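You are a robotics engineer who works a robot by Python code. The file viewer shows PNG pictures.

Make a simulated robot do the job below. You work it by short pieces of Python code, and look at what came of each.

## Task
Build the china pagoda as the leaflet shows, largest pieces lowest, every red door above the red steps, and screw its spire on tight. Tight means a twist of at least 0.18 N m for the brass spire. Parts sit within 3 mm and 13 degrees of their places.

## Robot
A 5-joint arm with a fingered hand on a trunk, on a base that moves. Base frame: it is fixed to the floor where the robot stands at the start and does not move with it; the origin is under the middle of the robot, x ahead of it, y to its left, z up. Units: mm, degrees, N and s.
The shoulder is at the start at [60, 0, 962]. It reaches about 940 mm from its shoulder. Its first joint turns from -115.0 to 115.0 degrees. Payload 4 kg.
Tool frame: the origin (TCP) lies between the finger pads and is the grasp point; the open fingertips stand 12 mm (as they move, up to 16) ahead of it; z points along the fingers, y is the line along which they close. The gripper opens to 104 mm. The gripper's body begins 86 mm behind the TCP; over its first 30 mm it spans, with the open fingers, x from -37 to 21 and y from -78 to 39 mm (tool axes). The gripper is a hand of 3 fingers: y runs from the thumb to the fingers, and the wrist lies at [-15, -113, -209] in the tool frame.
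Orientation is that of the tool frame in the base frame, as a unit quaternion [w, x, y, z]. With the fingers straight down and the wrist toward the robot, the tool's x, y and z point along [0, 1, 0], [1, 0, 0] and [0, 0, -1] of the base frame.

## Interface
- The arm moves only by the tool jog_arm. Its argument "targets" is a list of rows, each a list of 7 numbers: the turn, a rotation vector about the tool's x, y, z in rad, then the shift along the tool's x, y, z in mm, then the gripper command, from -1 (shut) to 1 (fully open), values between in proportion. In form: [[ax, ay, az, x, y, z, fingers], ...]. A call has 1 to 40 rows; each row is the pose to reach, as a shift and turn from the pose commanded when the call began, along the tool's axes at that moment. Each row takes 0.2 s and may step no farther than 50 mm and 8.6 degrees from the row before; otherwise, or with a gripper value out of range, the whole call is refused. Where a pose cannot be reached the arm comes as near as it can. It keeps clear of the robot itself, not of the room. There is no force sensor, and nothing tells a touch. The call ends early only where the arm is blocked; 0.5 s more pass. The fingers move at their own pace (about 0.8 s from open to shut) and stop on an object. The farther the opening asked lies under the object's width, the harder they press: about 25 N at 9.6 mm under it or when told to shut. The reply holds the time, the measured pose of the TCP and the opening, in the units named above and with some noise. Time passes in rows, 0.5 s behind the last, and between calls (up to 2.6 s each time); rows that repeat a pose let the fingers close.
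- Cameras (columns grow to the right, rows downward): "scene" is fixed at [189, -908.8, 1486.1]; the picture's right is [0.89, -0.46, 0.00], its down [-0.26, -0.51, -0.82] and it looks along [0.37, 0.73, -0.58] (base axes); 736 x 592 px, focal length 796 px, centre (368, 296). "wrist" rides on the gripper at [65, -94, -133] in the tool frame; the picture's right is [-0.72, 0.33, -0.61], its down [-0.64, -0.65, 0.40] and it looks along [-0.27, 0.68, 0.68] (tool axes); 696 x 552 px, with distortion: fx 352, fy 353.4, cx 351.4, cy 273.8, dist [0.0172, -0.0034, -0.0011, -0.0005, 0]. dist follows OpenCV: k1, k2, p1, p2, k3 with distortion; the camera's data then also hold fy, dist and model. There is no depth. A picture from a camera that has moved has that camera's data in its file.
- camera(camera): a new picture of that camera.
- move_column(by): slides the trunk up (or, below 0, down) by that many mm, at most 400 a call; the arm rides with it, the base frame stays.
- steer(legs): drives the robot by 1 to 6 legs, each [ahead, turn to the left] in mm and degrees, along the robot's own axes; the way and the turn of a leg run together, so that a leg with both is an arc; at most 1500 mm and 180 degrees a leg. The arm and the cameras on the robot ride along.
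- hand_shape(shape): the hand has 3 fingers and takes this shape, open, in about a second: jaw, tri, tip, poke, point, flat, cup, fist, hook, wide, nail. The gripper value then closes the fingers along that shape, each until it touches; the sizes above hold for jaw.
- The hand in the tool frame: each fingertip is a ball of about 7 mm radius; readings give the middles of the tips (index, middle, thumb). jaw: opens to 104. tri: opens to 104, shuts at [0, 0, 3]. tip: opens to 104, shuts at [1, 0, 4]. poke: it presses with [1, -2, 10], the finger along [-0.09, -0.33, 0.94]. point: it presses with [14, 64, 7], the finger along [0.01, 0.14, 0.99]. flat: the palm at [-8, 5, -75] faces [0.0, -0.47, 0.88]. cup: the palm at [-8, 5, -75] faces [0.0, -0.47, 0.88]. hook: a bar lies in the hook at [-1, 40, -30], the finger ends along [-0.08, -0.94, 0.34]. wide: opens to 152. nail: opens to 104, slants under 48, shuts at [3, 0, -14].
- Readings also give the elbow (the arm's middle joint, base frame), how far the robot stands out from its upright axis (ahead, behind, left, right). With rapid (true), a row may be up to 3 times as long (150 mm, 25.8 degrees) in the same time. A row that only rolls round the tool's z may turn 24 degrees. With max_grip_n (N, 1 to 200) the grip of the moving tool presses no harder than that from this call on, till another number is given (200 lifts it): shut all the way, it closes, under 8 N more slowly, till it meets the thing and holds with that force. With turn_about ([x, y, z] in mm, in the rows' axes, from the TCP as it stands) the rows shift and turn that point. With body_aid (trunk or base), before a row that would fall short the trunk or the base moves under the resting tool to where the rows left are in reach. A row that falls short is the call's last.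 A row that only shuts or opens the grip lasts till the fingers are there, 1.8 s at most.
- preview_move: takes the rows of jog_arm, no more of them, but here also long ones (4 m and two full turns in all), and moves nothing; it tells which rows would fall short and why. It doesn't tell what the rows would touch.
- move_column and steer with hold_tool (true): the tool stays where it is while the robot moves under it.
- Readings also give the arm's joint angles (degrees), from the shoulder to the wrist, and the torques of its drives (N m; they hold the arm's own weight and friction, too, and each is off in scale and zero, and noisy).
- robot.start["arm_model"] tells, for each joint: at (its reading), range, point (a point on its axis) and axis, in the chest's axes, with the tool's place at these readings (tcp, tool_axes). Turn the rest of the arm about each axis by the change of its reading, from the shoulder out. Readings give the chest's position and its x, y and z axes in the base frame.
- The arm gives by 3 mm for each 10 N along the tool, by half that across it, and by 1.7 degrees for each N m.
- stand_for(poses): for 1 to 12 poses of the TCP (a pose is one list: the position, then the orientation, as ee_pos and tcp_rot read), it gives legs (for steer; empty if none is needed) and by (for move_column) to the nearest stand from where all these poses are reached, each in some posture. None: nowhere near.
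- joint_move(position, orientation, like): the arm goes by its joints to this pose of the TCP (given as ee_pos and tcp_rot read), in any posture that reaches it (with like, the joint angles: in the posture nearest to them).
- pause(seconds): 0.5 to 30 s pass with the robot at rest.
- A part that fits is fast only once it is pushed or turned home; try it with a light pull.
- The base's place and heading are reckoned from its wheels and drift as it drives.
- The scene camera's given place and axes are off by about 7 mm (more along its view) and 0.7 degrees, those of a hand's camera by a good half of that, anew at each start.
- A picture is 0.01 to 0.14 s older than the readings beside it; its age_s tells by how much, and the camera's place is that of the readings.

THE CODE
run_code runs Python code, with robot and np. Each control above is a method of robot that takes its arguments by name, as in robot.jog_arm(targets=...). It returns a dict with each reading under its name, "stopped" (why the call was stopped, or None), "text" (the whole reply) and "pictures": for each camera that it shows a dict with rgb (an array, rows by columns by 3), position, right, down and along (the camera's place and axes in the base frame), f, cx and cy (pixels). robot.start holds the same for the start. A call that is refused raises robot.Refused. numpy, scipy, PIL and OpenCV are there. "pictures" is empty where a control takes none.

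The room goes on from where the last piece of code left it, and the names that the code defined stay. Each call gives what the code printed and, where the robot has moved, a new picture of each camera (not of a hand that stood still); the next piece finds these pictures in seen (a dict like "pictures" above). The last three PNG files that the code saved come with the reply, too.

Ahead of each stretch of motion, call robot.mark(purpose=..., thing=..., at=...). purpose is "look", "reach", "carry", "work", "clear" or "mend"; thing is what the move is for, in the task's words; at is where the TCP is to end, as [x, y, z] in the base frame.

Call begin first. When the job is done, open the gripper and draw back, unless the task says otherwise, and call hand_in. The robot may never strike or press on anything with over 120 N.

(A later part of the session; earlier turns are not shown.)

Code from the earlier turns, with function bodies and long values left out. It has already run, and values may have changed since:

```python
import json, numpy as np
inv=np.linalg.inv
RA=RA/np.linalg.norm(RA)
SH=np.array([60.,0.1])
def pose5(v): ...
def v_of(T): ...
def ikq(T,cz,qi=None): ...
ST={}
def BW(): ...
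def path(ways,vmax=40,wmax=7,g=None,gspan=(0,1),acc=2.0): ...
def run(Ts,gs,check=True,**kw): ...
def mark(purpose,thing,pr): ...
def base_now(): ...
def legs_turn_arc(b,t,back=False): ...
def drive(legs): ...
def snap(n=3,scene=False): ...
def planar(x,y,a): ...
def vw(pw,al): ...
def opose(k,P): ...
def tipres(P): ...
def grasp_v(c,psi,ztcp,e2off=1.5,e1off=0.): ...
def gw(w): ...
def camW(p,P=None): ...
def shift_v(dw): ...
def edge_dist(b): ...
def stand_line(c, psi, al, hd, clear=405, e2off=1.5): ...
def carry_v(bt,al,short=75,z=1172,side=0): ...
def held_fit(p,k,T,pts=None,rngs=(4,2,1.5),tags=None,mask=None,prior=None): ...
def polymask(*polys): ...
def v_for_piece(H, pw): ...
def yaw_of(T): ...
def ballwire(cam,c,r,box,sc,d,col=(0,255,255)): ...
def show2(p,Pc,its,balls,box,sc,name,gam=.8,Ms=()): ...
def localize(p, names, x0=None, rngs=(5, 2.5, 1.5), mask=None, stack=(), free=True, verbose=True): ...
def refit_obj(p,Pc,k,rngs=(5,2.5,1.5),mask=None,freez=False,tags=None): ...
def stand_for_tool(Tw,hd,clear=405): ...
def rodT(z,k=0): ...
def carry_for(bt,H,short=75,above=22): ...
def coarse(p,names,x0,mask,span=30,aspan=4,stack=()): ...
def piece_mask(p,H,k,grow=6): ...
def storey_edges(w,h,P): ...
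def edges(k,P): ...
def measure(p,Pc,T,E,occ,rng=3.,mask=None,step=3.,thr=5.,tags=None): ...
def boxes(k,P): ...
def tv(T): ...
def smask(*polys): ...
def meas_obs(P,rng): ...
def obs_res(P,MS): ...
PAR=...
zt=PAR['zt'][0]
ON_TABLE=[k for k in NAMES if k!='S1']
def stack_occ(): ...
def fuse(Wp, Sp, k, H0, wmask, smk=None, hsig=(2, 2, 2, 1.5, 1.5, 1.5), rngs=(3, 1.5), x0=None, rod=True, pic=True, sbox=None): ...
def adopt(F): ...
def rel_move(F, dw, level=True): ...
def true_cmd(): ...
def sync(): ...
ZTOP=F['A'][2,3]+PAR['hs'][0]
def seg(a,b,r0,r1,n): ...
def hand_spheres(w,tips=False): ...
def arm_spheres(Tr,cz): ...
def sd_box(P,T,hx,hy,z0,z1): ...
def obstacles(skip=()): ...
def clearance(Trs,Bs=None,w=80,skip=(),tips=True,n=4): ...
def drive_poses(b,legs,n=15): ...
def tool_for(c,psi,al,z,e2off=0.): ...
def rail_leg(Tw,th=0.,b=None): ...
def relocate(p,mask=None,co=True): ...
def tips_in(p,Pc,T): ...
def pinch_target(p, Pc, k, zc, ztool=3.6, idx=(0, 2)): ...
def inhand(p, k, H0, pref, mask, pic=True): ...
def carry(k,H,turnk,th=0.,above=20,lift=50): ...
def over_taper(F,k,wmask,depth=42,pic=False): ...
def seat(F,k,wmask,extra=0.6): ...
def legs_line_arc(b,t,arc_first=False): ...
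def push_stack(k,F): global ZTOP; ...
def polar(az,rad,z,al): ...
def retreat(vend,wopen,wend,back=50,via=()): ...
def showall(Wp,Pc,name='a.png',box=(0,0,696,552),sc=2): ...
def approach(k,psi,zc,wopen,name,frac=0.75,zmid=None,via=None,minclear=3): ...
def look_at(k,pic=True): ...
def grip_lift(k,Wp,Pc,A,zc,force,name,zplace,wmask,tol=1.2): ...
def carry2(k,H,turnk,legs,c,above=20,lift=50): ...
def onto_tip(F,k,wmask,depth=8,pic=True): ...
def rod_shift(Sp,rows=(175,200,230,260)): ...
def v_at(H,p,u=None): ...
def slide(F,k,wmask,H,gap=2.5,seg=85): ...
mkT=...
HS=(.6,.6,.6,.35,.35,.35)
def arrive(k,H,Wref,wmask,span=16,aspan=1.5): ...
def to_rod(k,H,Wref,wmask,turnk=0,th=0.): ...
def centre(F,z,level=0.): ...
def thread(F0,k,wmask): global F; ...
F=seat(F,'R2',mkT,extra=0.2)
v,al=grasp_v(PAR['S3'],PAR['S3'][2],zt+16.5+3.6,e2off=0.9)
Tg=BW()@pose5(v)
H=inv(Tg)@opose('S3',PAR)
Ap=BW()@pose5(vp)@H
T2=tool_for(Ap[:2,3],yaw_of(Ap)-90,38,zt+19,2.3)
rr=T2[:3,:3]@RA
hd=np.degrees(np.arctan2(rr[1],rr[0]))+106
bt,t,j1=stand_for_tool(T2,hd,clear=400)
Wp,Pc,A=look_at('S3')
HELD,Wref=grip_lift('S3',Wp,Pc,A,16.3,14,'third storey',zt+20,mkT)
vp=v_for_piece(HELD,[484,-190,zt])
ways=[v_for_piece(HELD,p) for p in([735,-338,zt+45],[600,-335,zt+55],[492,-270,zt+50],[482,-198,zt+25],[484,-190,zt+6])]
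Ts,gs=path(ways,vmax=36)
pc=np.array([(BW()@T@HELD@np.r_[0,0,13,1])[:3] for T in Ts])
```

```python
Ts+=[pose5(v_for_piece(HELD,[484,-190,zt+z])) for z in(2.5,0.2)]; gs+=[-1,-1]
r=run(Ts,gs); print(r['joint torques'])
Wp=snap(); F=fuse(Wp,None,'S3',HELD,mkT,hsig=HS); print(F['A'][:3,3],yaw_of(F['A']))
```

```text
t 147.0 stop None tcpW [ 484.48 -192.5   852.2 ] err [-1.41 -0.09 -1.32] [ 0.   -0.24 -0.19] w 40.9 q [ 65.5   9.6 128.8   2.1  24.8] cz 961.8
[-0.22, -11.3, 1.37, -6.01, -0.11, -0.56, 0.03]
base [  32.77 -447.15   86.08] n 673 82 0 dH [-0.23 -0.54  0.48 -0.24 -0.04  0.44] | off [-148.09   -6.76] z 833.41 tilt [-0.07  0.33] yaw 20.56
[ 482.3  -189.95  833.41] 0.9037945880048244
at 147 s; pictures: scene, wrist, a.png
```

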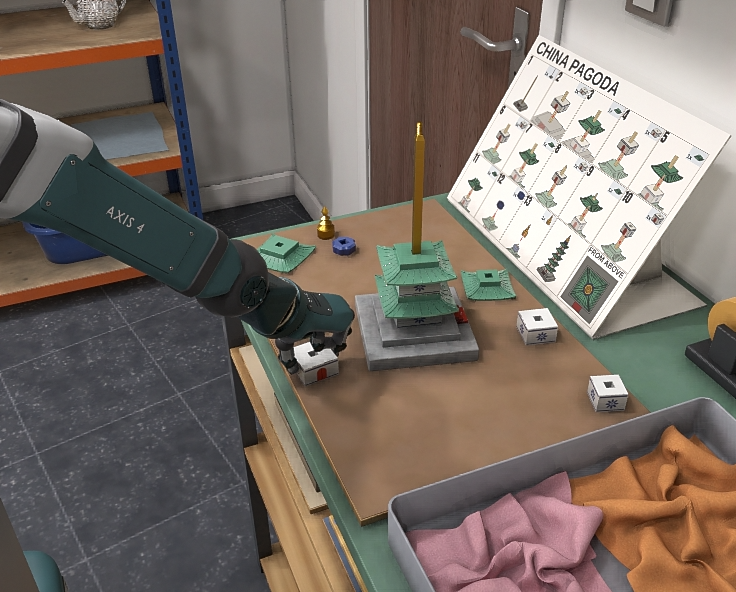

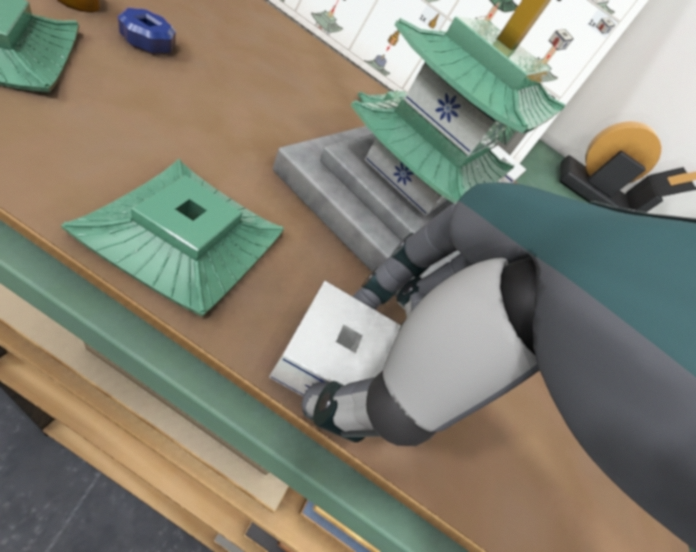

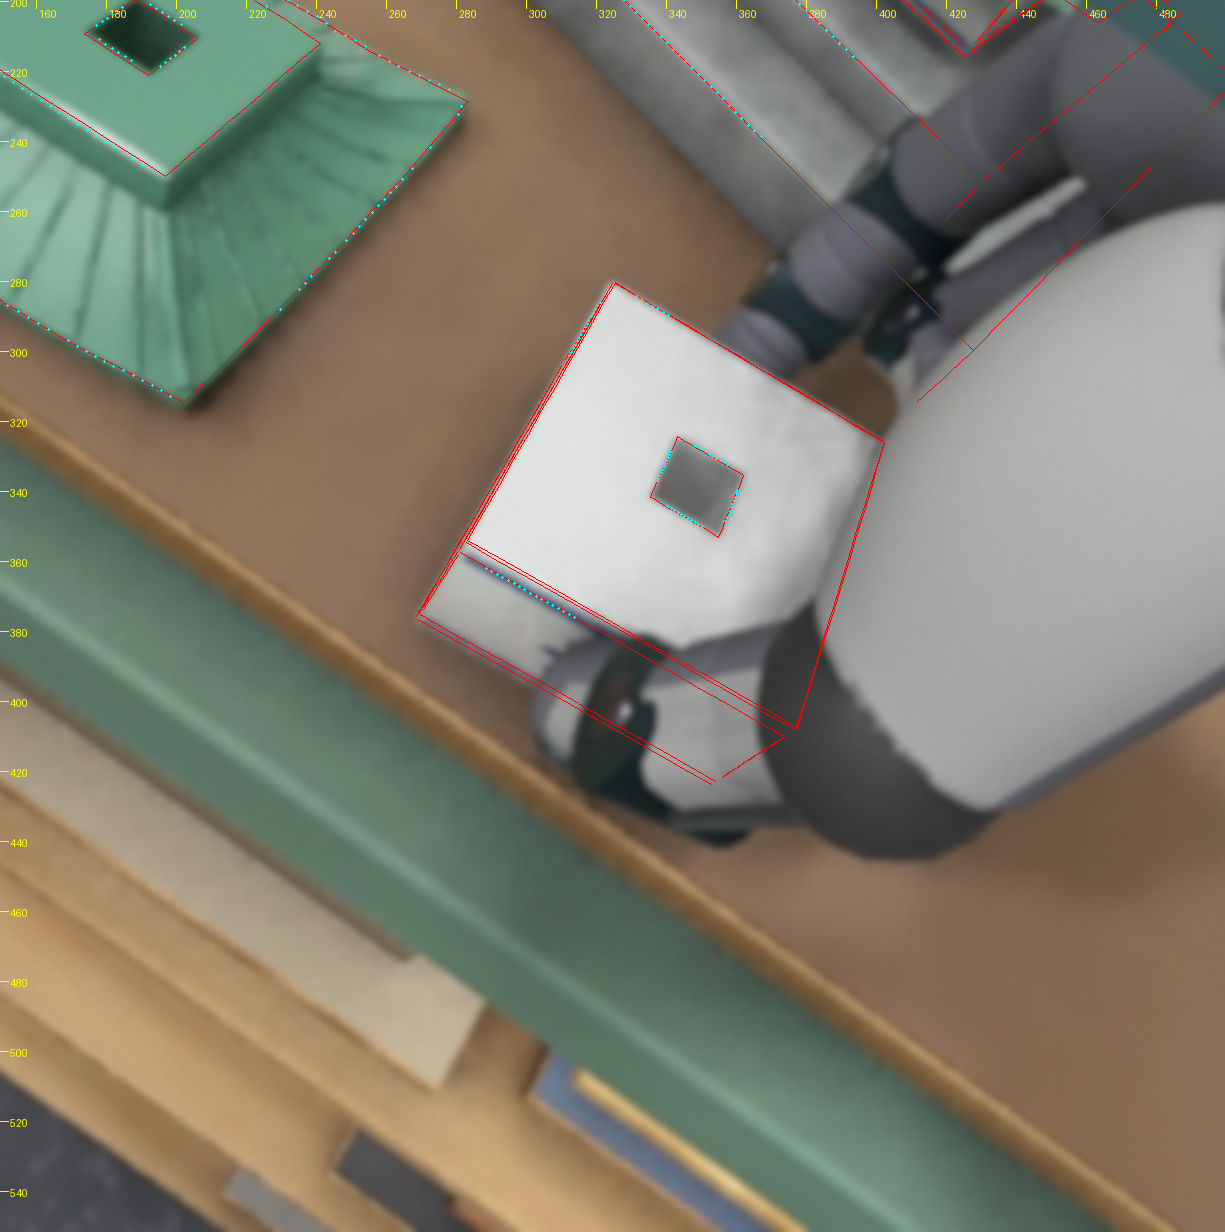

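```python
adopt(F); PAR['S3']=np.r_[F['A'][:2,3],yaw_of(F['A'])]; ON_TABLE.append('S3')
T2=tool_for(PAR['S3'],PAR['S3'][2]-90,37,zt+19,2.3); rr=T2[:3,:3]@RA; hd=np.degrees(np.arctan2(rr[1],rr[0]))+105
for clear in(400,390,385):
    bt,t,j1=stand_for_tool(T2,hd,clear=clear); legs=legs_line_arc(base_now(),bt); print(bt,t,j1,np.round(legs))
    if legs[1][0]>=0: break
ve=polar(-92,450,975,37)
Ts,gs=retreat(ve,58,58,back=60)
cl=clearance(Ts[2:],w=58,skip=('S3',)); Bs=drive_poses(base_now(),legs,25); cl2=clearance([Ts[-1]]*len(Bs),Bs,w=58); print(min(edge_dist(B[:2,3]) for B in Bs),ikq(Ts[-1],ST['cz'])[0]); assert min(cl,cl2)>12
mark('clear','third storey',ve[:3]); run(Ts,gs)
robot.mark(purpose='reach',thing='third storey',at=[482,-190,852])
drive(legs); sync(); Wp=snap(); Pc=relocate(Wp); showall(Wp,Pc)
```

```text
[ 64.32 164.84  54.52] 379.0 105.0 [[649.   0.]
 [-38. -32.]]
[ 73.23 154.04  54.52] 365.0 105.0 [[605.   0.]
 [ -3. -32.]]
[ 77.69 148.64  54.52] 358.0 105.0 [[583.   0.]
 [ 15. -32.]]
clear [('base', 31.1, 0, 47), ('R2', 32.0, 1, 23), ('R1', 32.3, 0, 29), ('table', 39.5, 0, 47)] reach 382
clear [('R2', 48.4, 10, 43), ('S2', 70.3, 11, 43), ('bin', 72.2, 0, 47), ('R1', 78.6, 11, 47)] reach 323
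379.4719885523938 [ 96.71 -13.16 137.26   5.53  51.38]
t 150.9 stop None tcpW [ 485.13 -434.38  974.5 ] err [-0.71 -0.7  -0.5 ] [ 0.01  0.06 -0.02] w 57.8 q [ 96.7 -13.1 137.3   5.4  51.3] cz 961.7
aim [ 77.85 148.73  54.51] odo [ 77.69 168.11  53.96] stop None
t 155.8 stop None tcpW [468.15 -60.22 974.2 ] err [ 0.82 -0.43 -0.8 ] [-0.   -0.18 -0.23] w 57.8 q [ 96.7 -13.2 137.4   5.4  51.2] cz 962.8
sync [ 0.87  0.1  -1.32] 0.45
coarse [ 4.96 -0.64  0.67] [-11. -11. -11. -11. -11.]
loc [ 78.52 161.36  54.62] noise [ 0.15  0.   -0.2   0.02  0.08  0.01] n 544 med 0.221
at 156 s; pictures: scene, wrist, a.png
```

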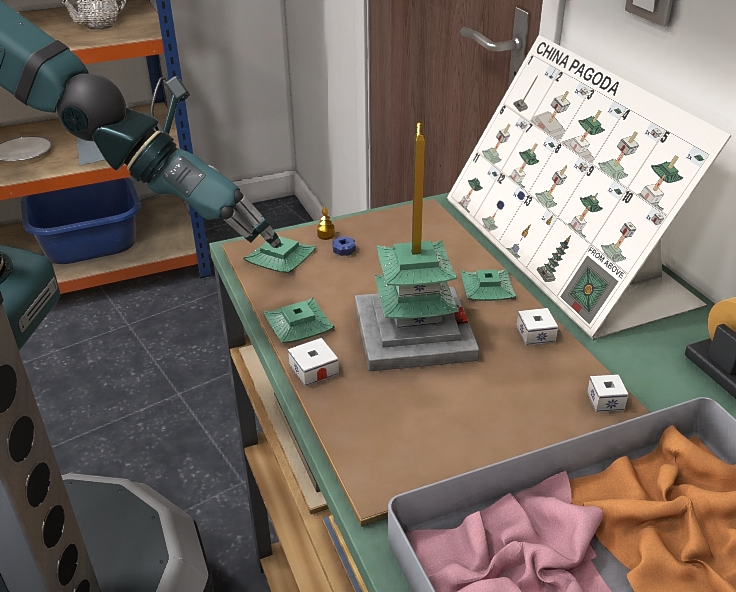

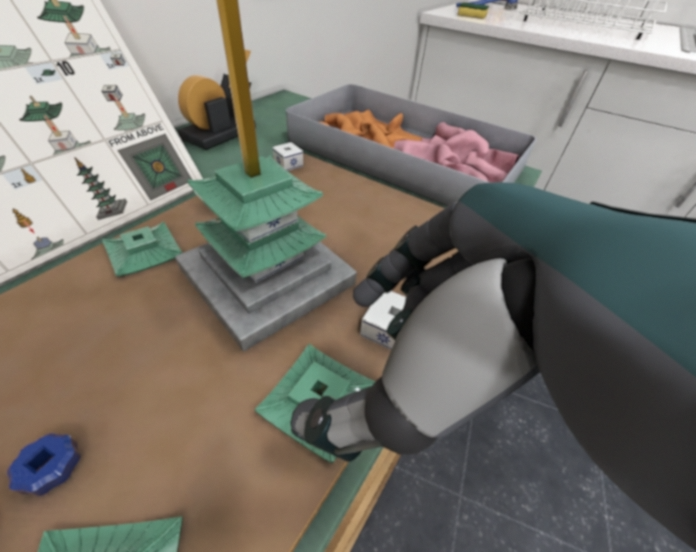

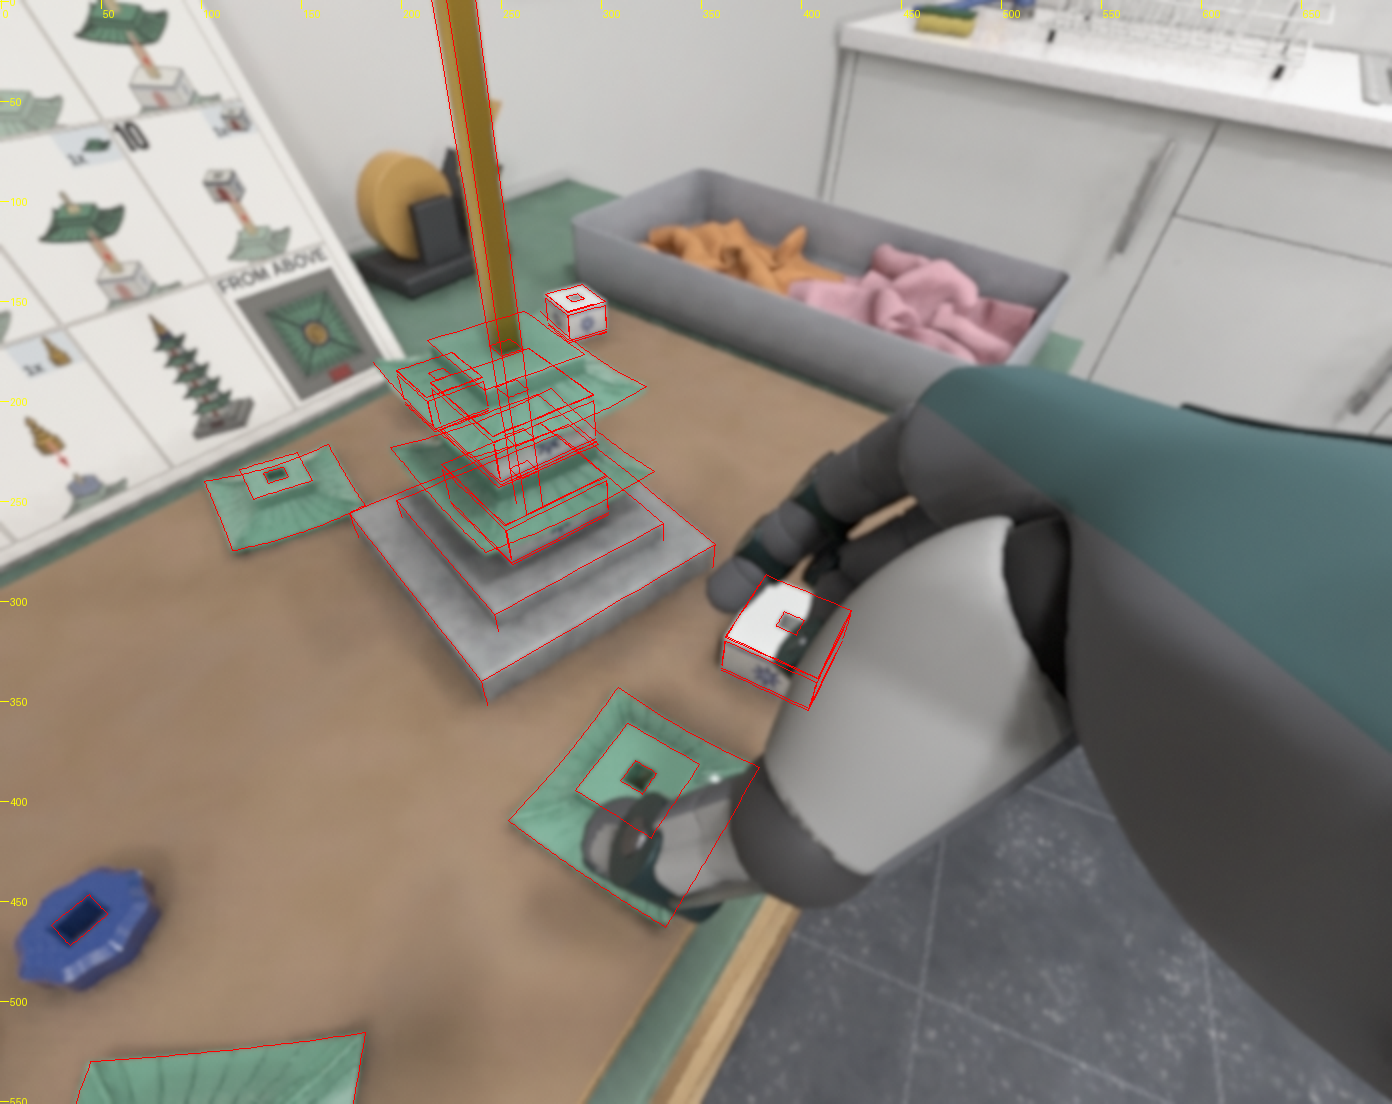

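```python
Wp,Pc,A=approach('S3',PAR['S3'][2]-90,16.3,57.8,'third storey',frac=0.7,zmid=925)
HELD,Wref=grip_lift('S3',Wp,Pc,A,16.5,14,'third storey',ZTOP+20,mkT)
```

```text
alpha 35.664140513157925 [105.99  16.3  127.67 -13.51  50.01]
clear [('table', 2.8, 9, 47), ('R4', 21.8, 9, 39), ('base', 46.2, 9, 43), ('R1', 77.9, 5, 43), ('R2', 84.8, 4, 43)] reach 380
t 158.3 stop None tcpW [ 479.01 -187.75  852.6 ] err [1.08 2.26 0.41] [-0.07  0.12  0.1 ] w 57.8 q [106.1  15.8 127.9 -13.3  50. ] cz 962.8
loc [ 77.96 160.67  54.67] noise [ 0.33  0.   -0.46  0.06 -0.11  0.04] n 464 med 0.157
S3 [ 482.14 -189.4     1.13    0.62] n 206 med 0.141
tips on part [ -0.68 -36.18  17.49  -1.06  39.12  18.27]
corr [ 0.66 -1.5  -1.06]
t 160.5 stop None tcpW [ 480.56 -192.68  852.2 ] err [-0.64 -0.53  1.07] [-0.05  0.12  0.07] w 40.2 q [106.1  16.3 127.5 -13.3  50. ] cz 962.8
loc [ 77.38 161.18  54.73] noise [-0.16  0.    0.23  0.1  -0.05  0.07] n 385 med 0.221
S3 [ 482.4  -189.8     1.16    0.08] n 194 med 0.127
tips on part [  0.54 -27.42  16.93   0.87  27.58  17.62]
t 161.8 stop None tcpW [ 479.91 -190.23  867.  ] err [0.37 0.69 0.87] [-0.11 -0.14 -0.07] w 40.2 q [106.2  14.4 127.  -11.   50. ] cz 962.8
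in hand: shift [-0.12  0.   -0.09] turn [-0.2   0.23  0.24]
at 162 s; pictures: scene, wrist, a.png
```

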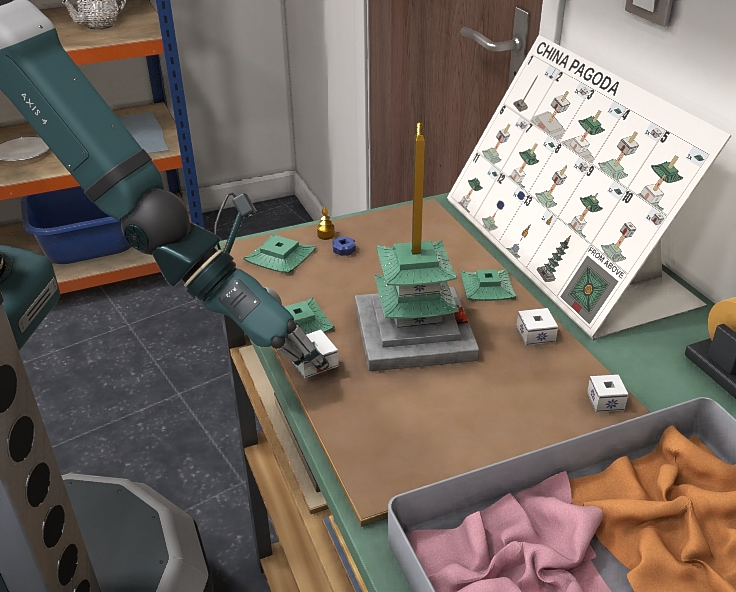

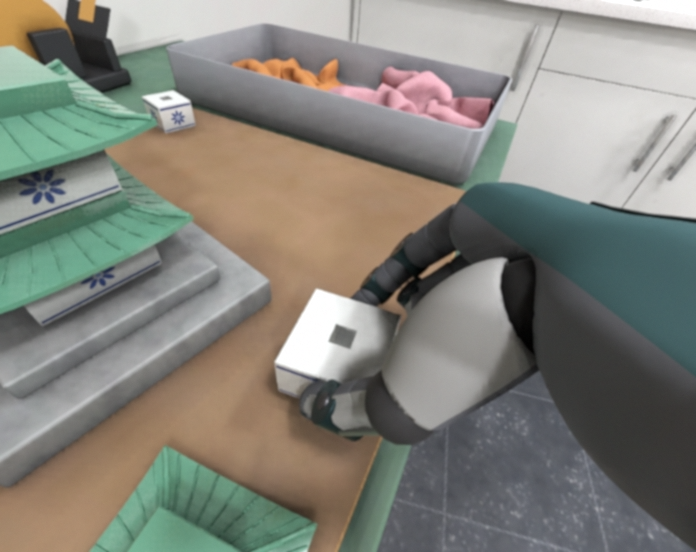

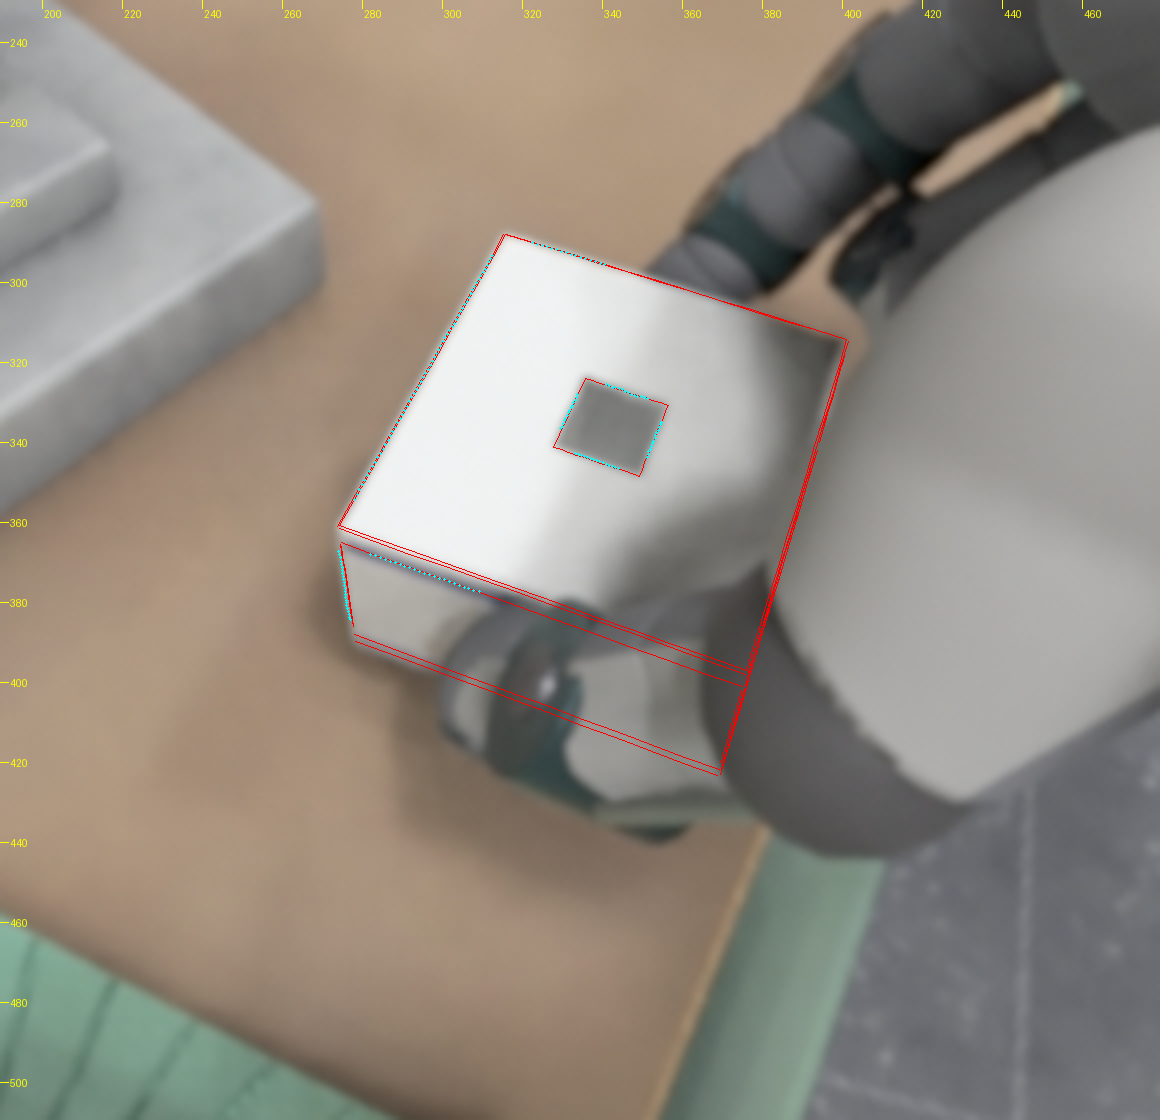

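```python
import inspect
sync()
print(base_now())
for hd in (85,86,87.5):
  for clr in (390,400,410):
    bt,t,j1=stand_for_tool(rodT(1100,1)@inv(HELD),hd,clear=clr)
    print(hd,clr,np.round(bt,1),t,round(j1,1),np.round(legs_line_arc(base_now(),bt,arc_first=True),1).tolist(),np.round(legs_turn_arc(base_now(),bt,back=True),1).tolist())
```

```text
sync [-0.46  0.38  0.17] 0.4
[ 77.38 161.18  54.73]
85 390 [  19.  -480.4   85. ] 478.0 67.0 [[-8.7, 30.3], [-636.0, 0.0]] [[0.0, 29.9], [-644.3, 0.4]]
85 400 [   8.5 -483.8   85. ] 489.0 67.0 [[-47.9, 30.3], [-602.8, 0.0]] [[0.0, 28.1], [-648.7, 2.2]]
85 410 [  -1.9 -487.2   85. ] 500.0 67.0 [[-87.2, 30.3], [-569.7, 0.0]] [[0.0, 26.3], [-653.4, 3.9]]
86 390 [  19.1 -480.8   86. ] 479.0 68.0 [[-50.2, 31.3], [-596.7, 0.0]] [[0.0, 28.9], [-644.7, 2.4]]
86 400 [   8.6 -484.2   86. ] 490.0 68.0 [[-88.5, 31.3], [-564.4, 0.0]] [[0.0, 27.1], [-649.2, 4.2]]
86 410 [  -1.8 -487.6   86. ] 501.0 68.0 [[-126.9, 31.3], [-532.1, 0.0]] [[0.0, 25.3], [-653.9, 5.9]]
87.5 390 [  18.8 -481.5   87.5] 481.0 69.5 [[-109.7, 32.8], [-540.8, 0.0]] [[0.0, 27.3], [-645.6, 5.4]]
87.5 400 [   8.3 -484.9   87.5] 492.0 69.5 [[-146.8, 32.8], [-509.6, 0.0]] [[0.0, 25.6], [-650.2, 7.2]]
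87.5 410 [  -2.2 -488.3   87.5] 503.0 69.5 [[-183.8, 32.8], [-478.4, 0.0]] [[0.0, 23.8], [-655.0, 9.0]]
at 162 s; pictures: scene, wrist
```

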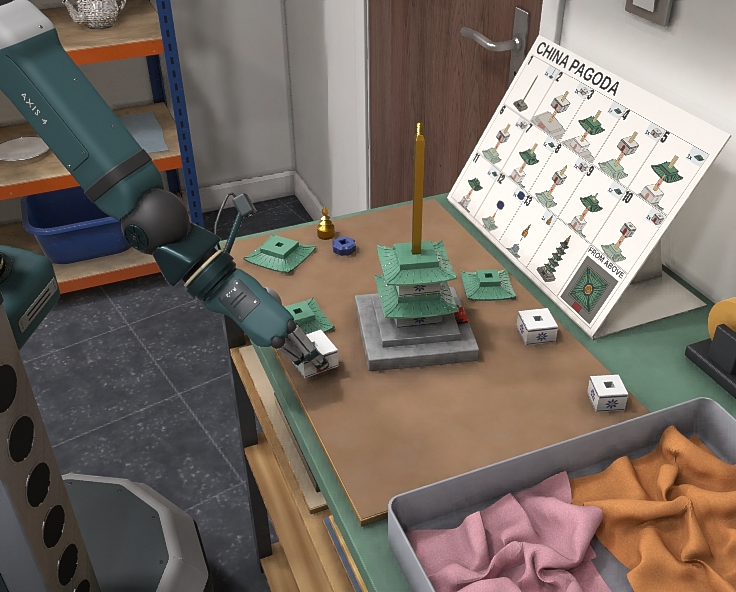

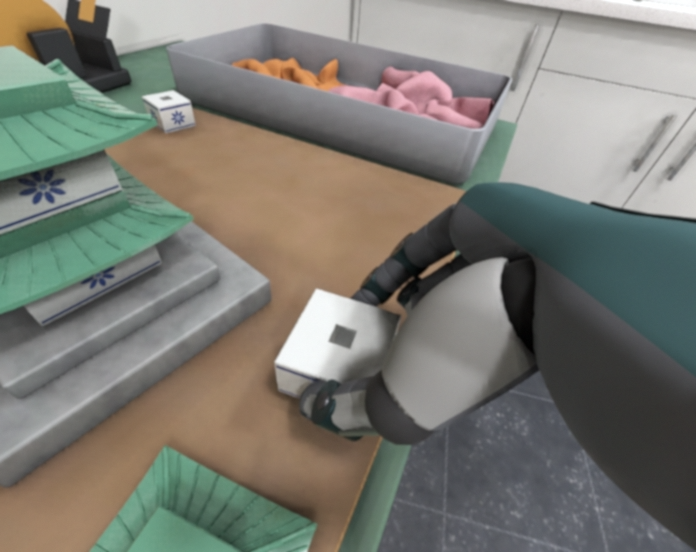

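```python
bt,t,j1=stand_for_tool(rodT(1100,1)@inv(HELD),86,clear=394)
legs=legs_turn_arc(base_now(),bt,back=True); print(bt,legs)
Ts,gs=carry2('S3',HELD,1,legs,bt,above=24)
print(len(Ts), v_of(Ts[-1]))
w0=ST['r']['width']; r=run(Ts,gs); assert abs(r['width']-w0)<2.5
drive(legs)
F=arrive('S3',HELD,Wref,mkT,span=32,aspan=3)
```

```text
[  14.33 -482.37   86.  ] [[0, 28.081730920151074], [-646.7197985466471, 3.1913910735949003]]
clear [('rod', 54.6, 6, 23), ('R2', 71.3, 1, 43), ('R1', 85.1, 0, 43), ('table', 89.7, 0, 47)] reach 609
clear [('rod', 31.5, 78, 47), ('R2', 196.7, 78, 47), ('S2', 217.5, 78, 47), ('R1', 243.7, 77, 47)] reach 609
part to rod 103.01107500628775 edge 386.85456463956587
17 [ 339.43 -594.56 1171.62   40.53   50.6 ]
t 165.5 stop None tcpW [ 757.68   93.84 1174.1 ] err [-1.64  0.22  2.48] [-0.15 -0.08  0.27] w 39.8 q [68.3 16.2 70.5 43.8 50.5] cz 962.8
aim [  14.33 -482.27   86.  ] odo [  23.92 -484.23   87.59] stop None
t 170.4 stop None tcpW [ 630.03 -172.72 1173.4 ] err [-2.69  2.09  1.78] [-0.1  -0.02  0.15] w 40.1 q [68.2 16.2 70.7 43.6 50.6] cz 961.7
sync [-3.    0.77  0.82] 0.44
in hand: shift [-0.03  0.29  0.91] turn [0.79 0.42 0.08]
coarse [ 2.2  -9.8  -1.44] [-2.3 -2.3 -1.9 -1.6 -1.6]
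base [  19.01 -478.11   86.22] n 167 129 97 dH [ 0.34 -0.07  0.37  0.47 -0.2  -0.1 ] | off [2.35 4.46] z 1153.87 tilt [ 0.23 -0.34] yaw -0.03
at 170 s; pictures: scene, wrist, a.png, b.png
```

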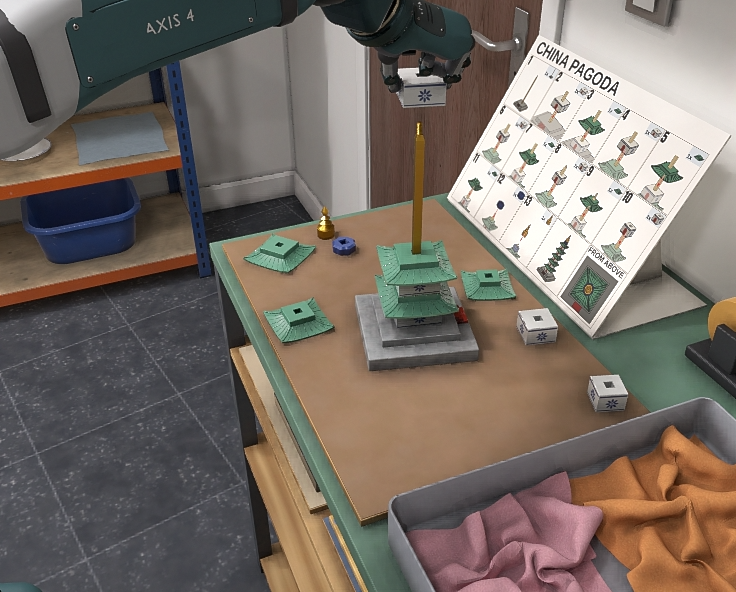

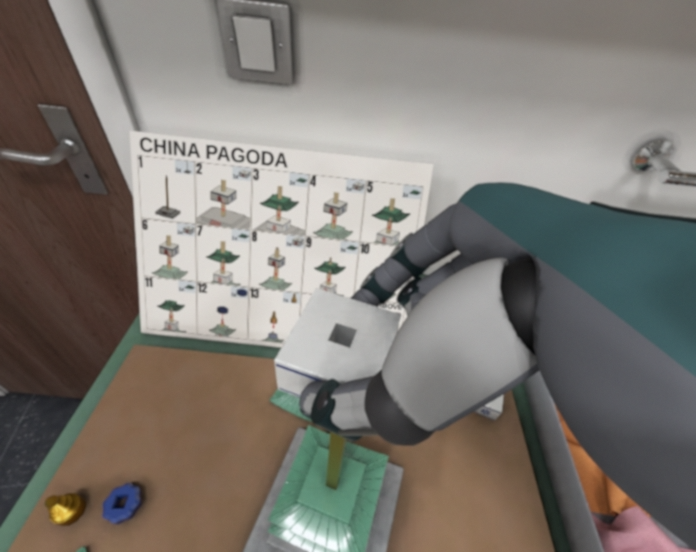

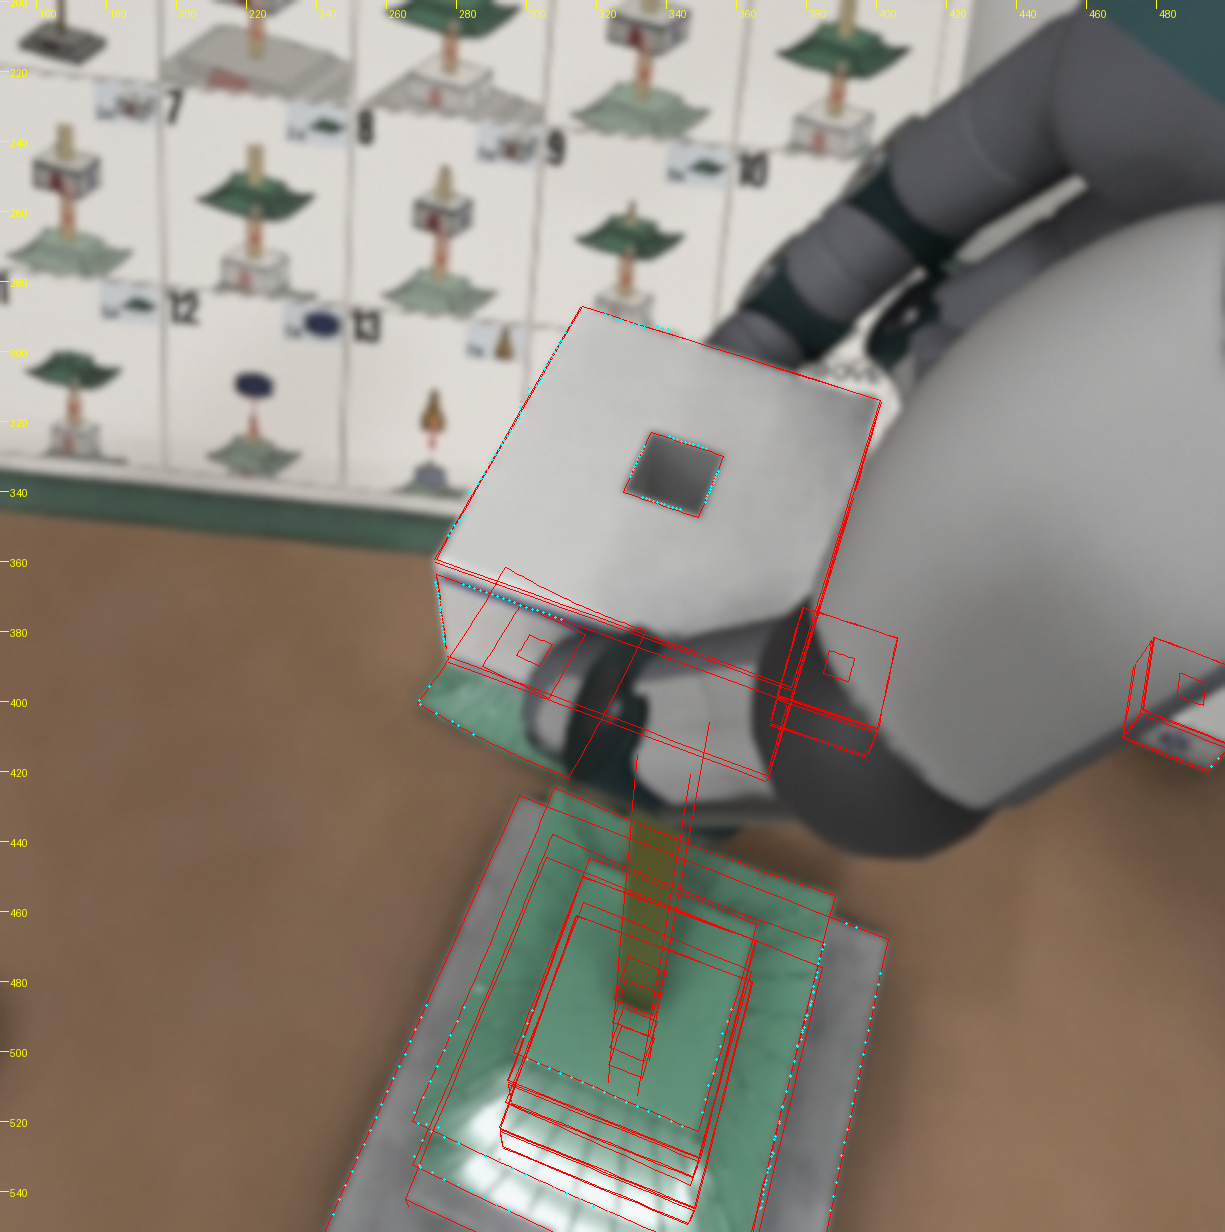

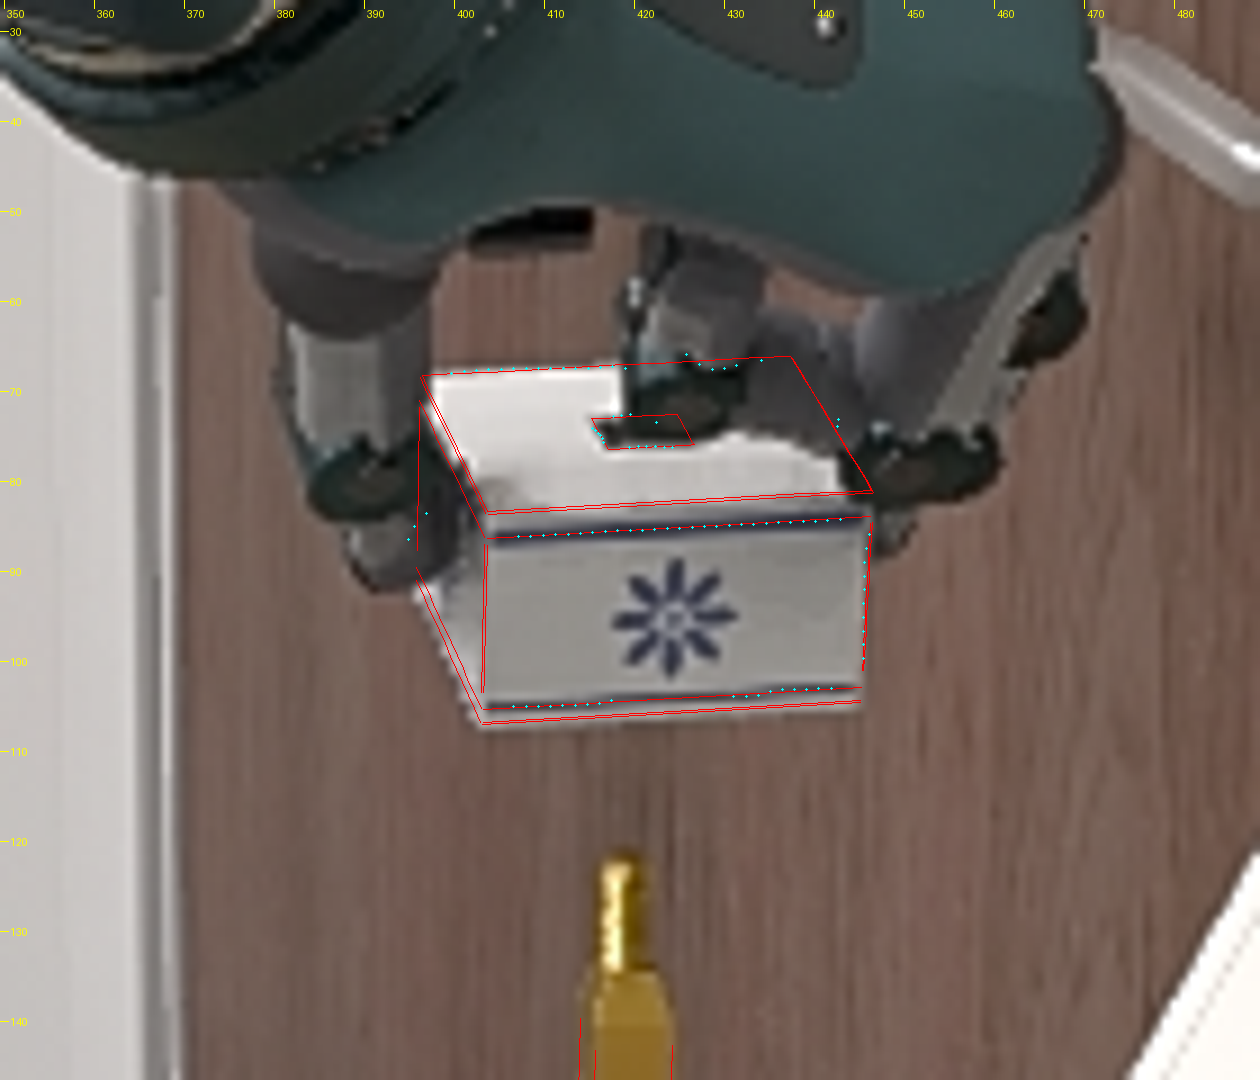

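```python
thread(F,'S3',mkT)
```

```text
t 172.2 stop None tcpW [ 632.43 -184.72 1139.3 ] err [ 1.02 -0.93  0.79] [ 0.08 -0.    0.02] w 40.1 q [68.4 14.8 77.8 37.9 50.4] cz 961.7
base [  17.47 -477.91   86.19] n 167 131 116 dH [-0.09  0.11  0.08  0.12  0.05 -0.12] | off [-0.04  0.92] z 1121.33 tilt [ 0.46 -0.26] yaw -0.28
t 174.2 stop None tcpW [ 629.64 -185.91 1101.2 ] err [0.47 0.56 0.07] [ 0.07 -0.01  0.12] w 40.2 q [68.6 14.7 84.3 31.6 50.3] cz 961.8
[0.08, -14.78, 1.32, -9.05, -0.18, -0.85, 0.03] [1.1, -15.15, 1.48, -7.99, -0.15, -0.54, -0.06]
base [  18.96 -478.29   86.29] n 182 82 99 dH [ 0.35  0.03 -0.02  0.05 -0.13 -0.23] | off [0.03 0.07] z 1082.4 tilt [ 0.31 -0.3 ] yaw -0.44
t 175.6 stop None tcpW [ 630.72 -186.19 1040.2 ] err [ 0.35 -0.54 -0.02] [ 0.07 -0.01  0.12] w 39.7 q [68.6 16.1 92.2 22.2 50.3] cz 961.7
[1.05, -15.61, 1.52, -7.86, -0.14, -0.75, -0.05]
t 176.9 stop None tcpW [ 630.98 -185.51  979.6 ] err [ 1.11 -0.81  0.29] [ 0.07 -0.01  0.12] w 39.8 q [68.6 19.2 98.  13.4 50.3] cz 961.7
[0.63, -16.04, 1.56, -8.44, -0.14, -1.02, 0.06]
base [  18.13 -478.77   86.25] n 343 85 0 dH [ 0.61  0.49  0.03  0.31 -0.19 -0.52] | off [0.51 0.01] z 961.39 tilt [ 0.64 -0.45] yaw -0.8
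seat 958.0880891869738
at 177 s; pictures: scene, wrist, a.png
```

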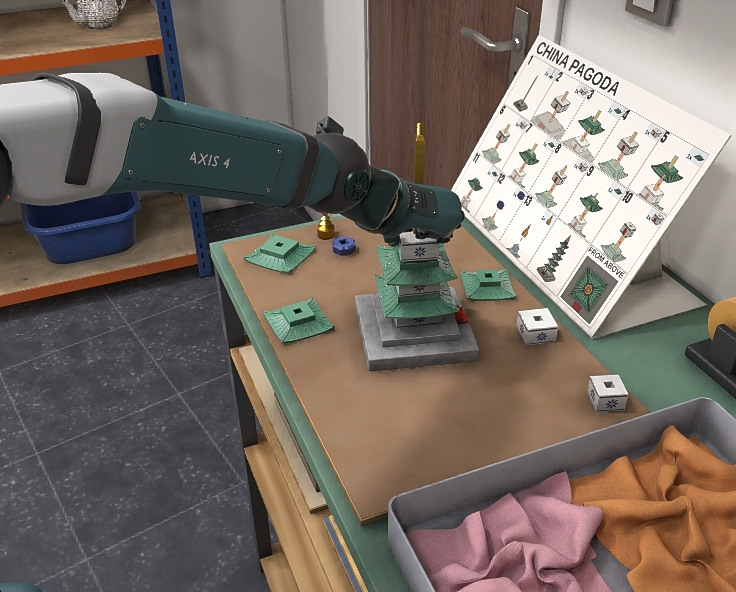

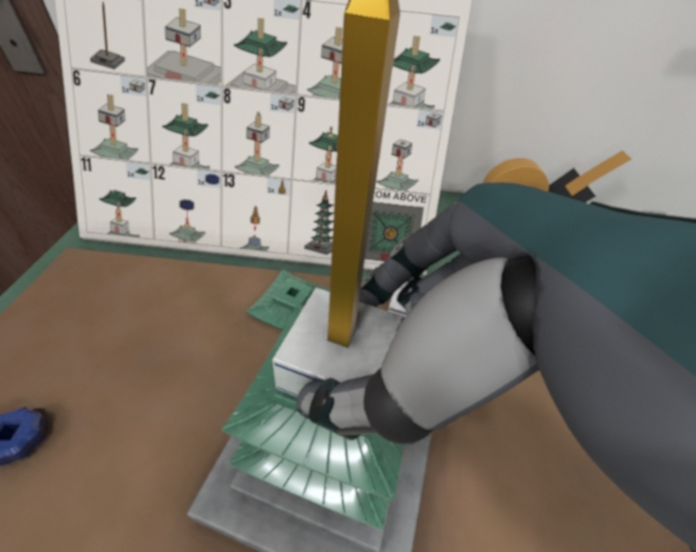

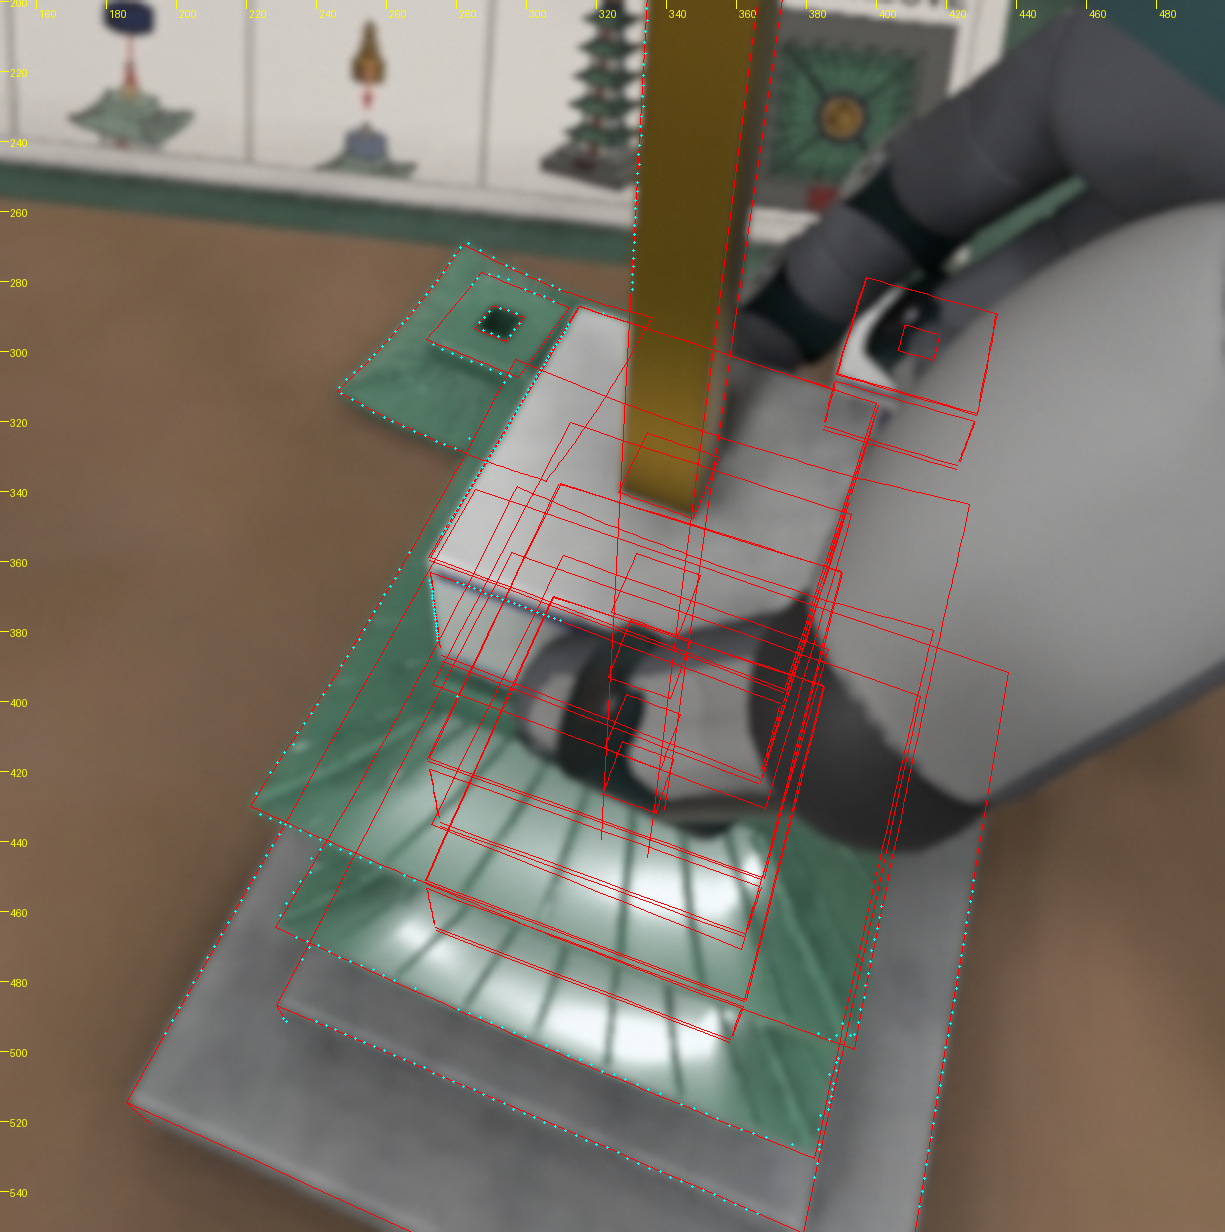

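```python
F=seat(F,'S3',mkT,extra=0.3); adopt(F); push_stack('S3',F); print(ZTOP)
```

```text
t 177.4 stop None tcpW [ 631.   -186.52  977.6 ] err [ 0.31 -1.    1.89] [ 0.07 -0.01  0.12] w 39.8 q [68.6 19.4 98.1 12.9 50.3] cz 961.8
[-0.65, -15.04, 1.31, -7.55, -0.16, -0.75, 0.02] [0.63, -16.04, 1.56, -8.44, -0.14, -1.02, 0.06]
base [  18.24 -478.13   86.24] n 347 85 0 dH [-0.21  0.06  0.1  -0.18 -0.01  0.07] | off [0.73 0.41] z 958.95 tilt [ 0.42 -0.45] yaw -0.7
985.058888857997
at 177 s; pictures: scene, wrist
```

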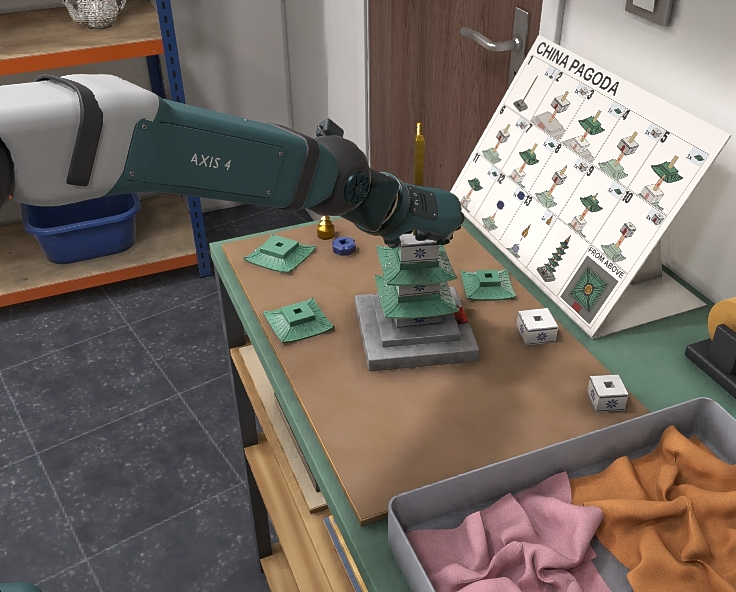

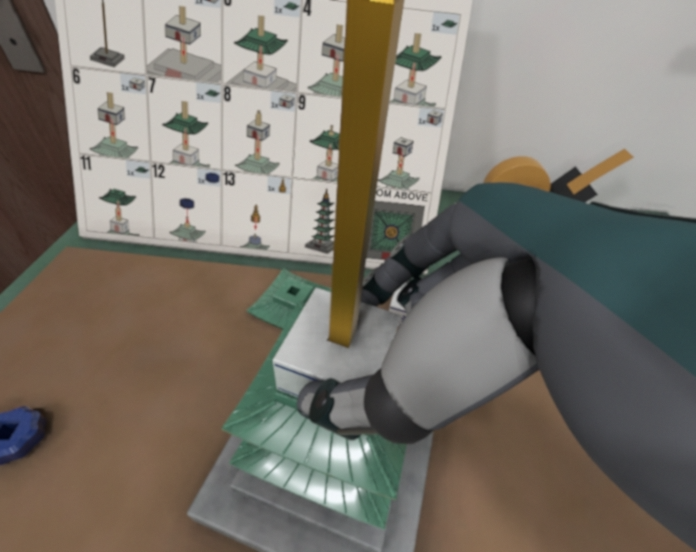

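```python
def plan_next(k,psi,al,zc,th=0.):
    Tw=tool_for(PAR[k],psi,al,zt+zc+3.2,2.2); legs,c=rail_leg(Tw,th); vg=v_of(inv(planar(*c))@Tw)
    q=ikq(pose5(vg),ST['cz']); print('grasp v',vg,'ik',q)
    clearance([pose5(vg+[0,0,dz,0,0]) for dz in (0,20,50,90)],[planar(*c)]*4,w=55,skip=(k,),n=6)
    return legs,c,vg
print(PAR['R3'],PAR['wb'] if 'wb' in PAR else PAR.keys())
for al in (32,35):
    legs,c,vg=plan_next('R3',PAR['R3'][2],al,16.3)
d=vg[:2]-SH; print(np.degrees(np.arctan2(d[1],d[0])),np.linalg.norm(d))
v0=v_of(ST['cmd']); d=v0[:2]-SH; print(np.degrees(np.arctan2(d[1],d[0])),np.linalg.norm(d),v0)
print(robot.start['arm_model'])
```

```text
[547.26  77.52 -55.89] dict_keys(['sc', 'he', 'zt', 'hs', 'ws', 'hr', 'wr', 'we', 'hw', 'bd', 'rod', 'ring', 'rg', 'base', 'S1', 'S2', 'S3', 'S4', 'S5', 'R1', 'R2', 'R3', 'R4', 'R5', 'st1', 'st2', 'nW2', 'nW3', 'nW4', 'nW5', 'sm', 'S1b', 'st3', 'air12', 'air8', 'nW8', 'nW9', 'nW12'])
leg 640 0.0 to [ 60.27 160.69  86.24] edge 404 wrist dist 337 joint1 107.0
grasp v [ -52.36 -489.66  852.19   42.63   46.08] ik (array([107.01,  10.83, 133.58, -11.77,  46.07]), np.float64(0.0002808022428191038))
clear [('table', 3.3, 0, 47), ('ring', 48.4, 0, 43), ('spire', 57.7, 0, 43), ('R4', 72.3, 0, 29), ('base', 111.9, 0, 29), ('R1', 143.8, 1, 29)] reach 369
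leg 620 0.0 to [ 58.94 140.42  86.24] edge 403 wrist dist 327 joint1 104.8
grasp v [ -32.05 -489.66  852.19   40.86   49.32] ik (array([104.85,  10.45, 135.77, -15.36,  49.32]), np.float64(0.0003233528888919578))
clear [('table', 2.9, 0, 47), ('ring', 48.4, 0, 43), ('spire', 57.7, 0, 43), ('R4', 71.0, 0, 29), ('base', 111.4, 0, 29), ('R1', 143.6, 1, 29)] reach 357
-100.64407504698266 498.3361735791761
-65.37294542162553 651.3484156325216 [ 331.42 -592.    975.71   40.44   50.24]
{'at': [68.49, 20.76, 0.0, 81.29, 0.0, 40.95, 0.22], 'range': [[-112.0, 112.0], [-18.0, 155.0], [0.0, 0.0], [2.0, 147.0], [0.0, 0.0], [-115.0, 115.0], [-172.0, 172.0]], 'point': [[60.0, 0.1, -99.9], [60.0, 0.1, 0.1], [73.2, -33.5, 95.3], [116.9, -144.3, 304.2], [160.5, -254.8, 317.0], [247.0, -474.2, 266.7], [262.4, -513.4, 210.8]], 'axis': [[0.0, -0.0001, -1.0], [0.9303, 0.3667, 0.0], [0.0, 0.0, 0.0], [0.9303, 0.3667, 0.0], [0.0, 0.0, 0.0], [0.9303, 0.3667, 0.0], [0.2207, -0.56, -0.7985]], 'slides': [False, False, False, False, False, False, False], 'tcp': [302.8, -574.3, 57.6], 'tool_axes': [[0.9315, 0.3638, 0.0023], [0.3638, -0.9315, 0.0002], [0.0022, 0.0007, -1.0]]}
at 177 s; pictures: none, as the robot has not moved
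```

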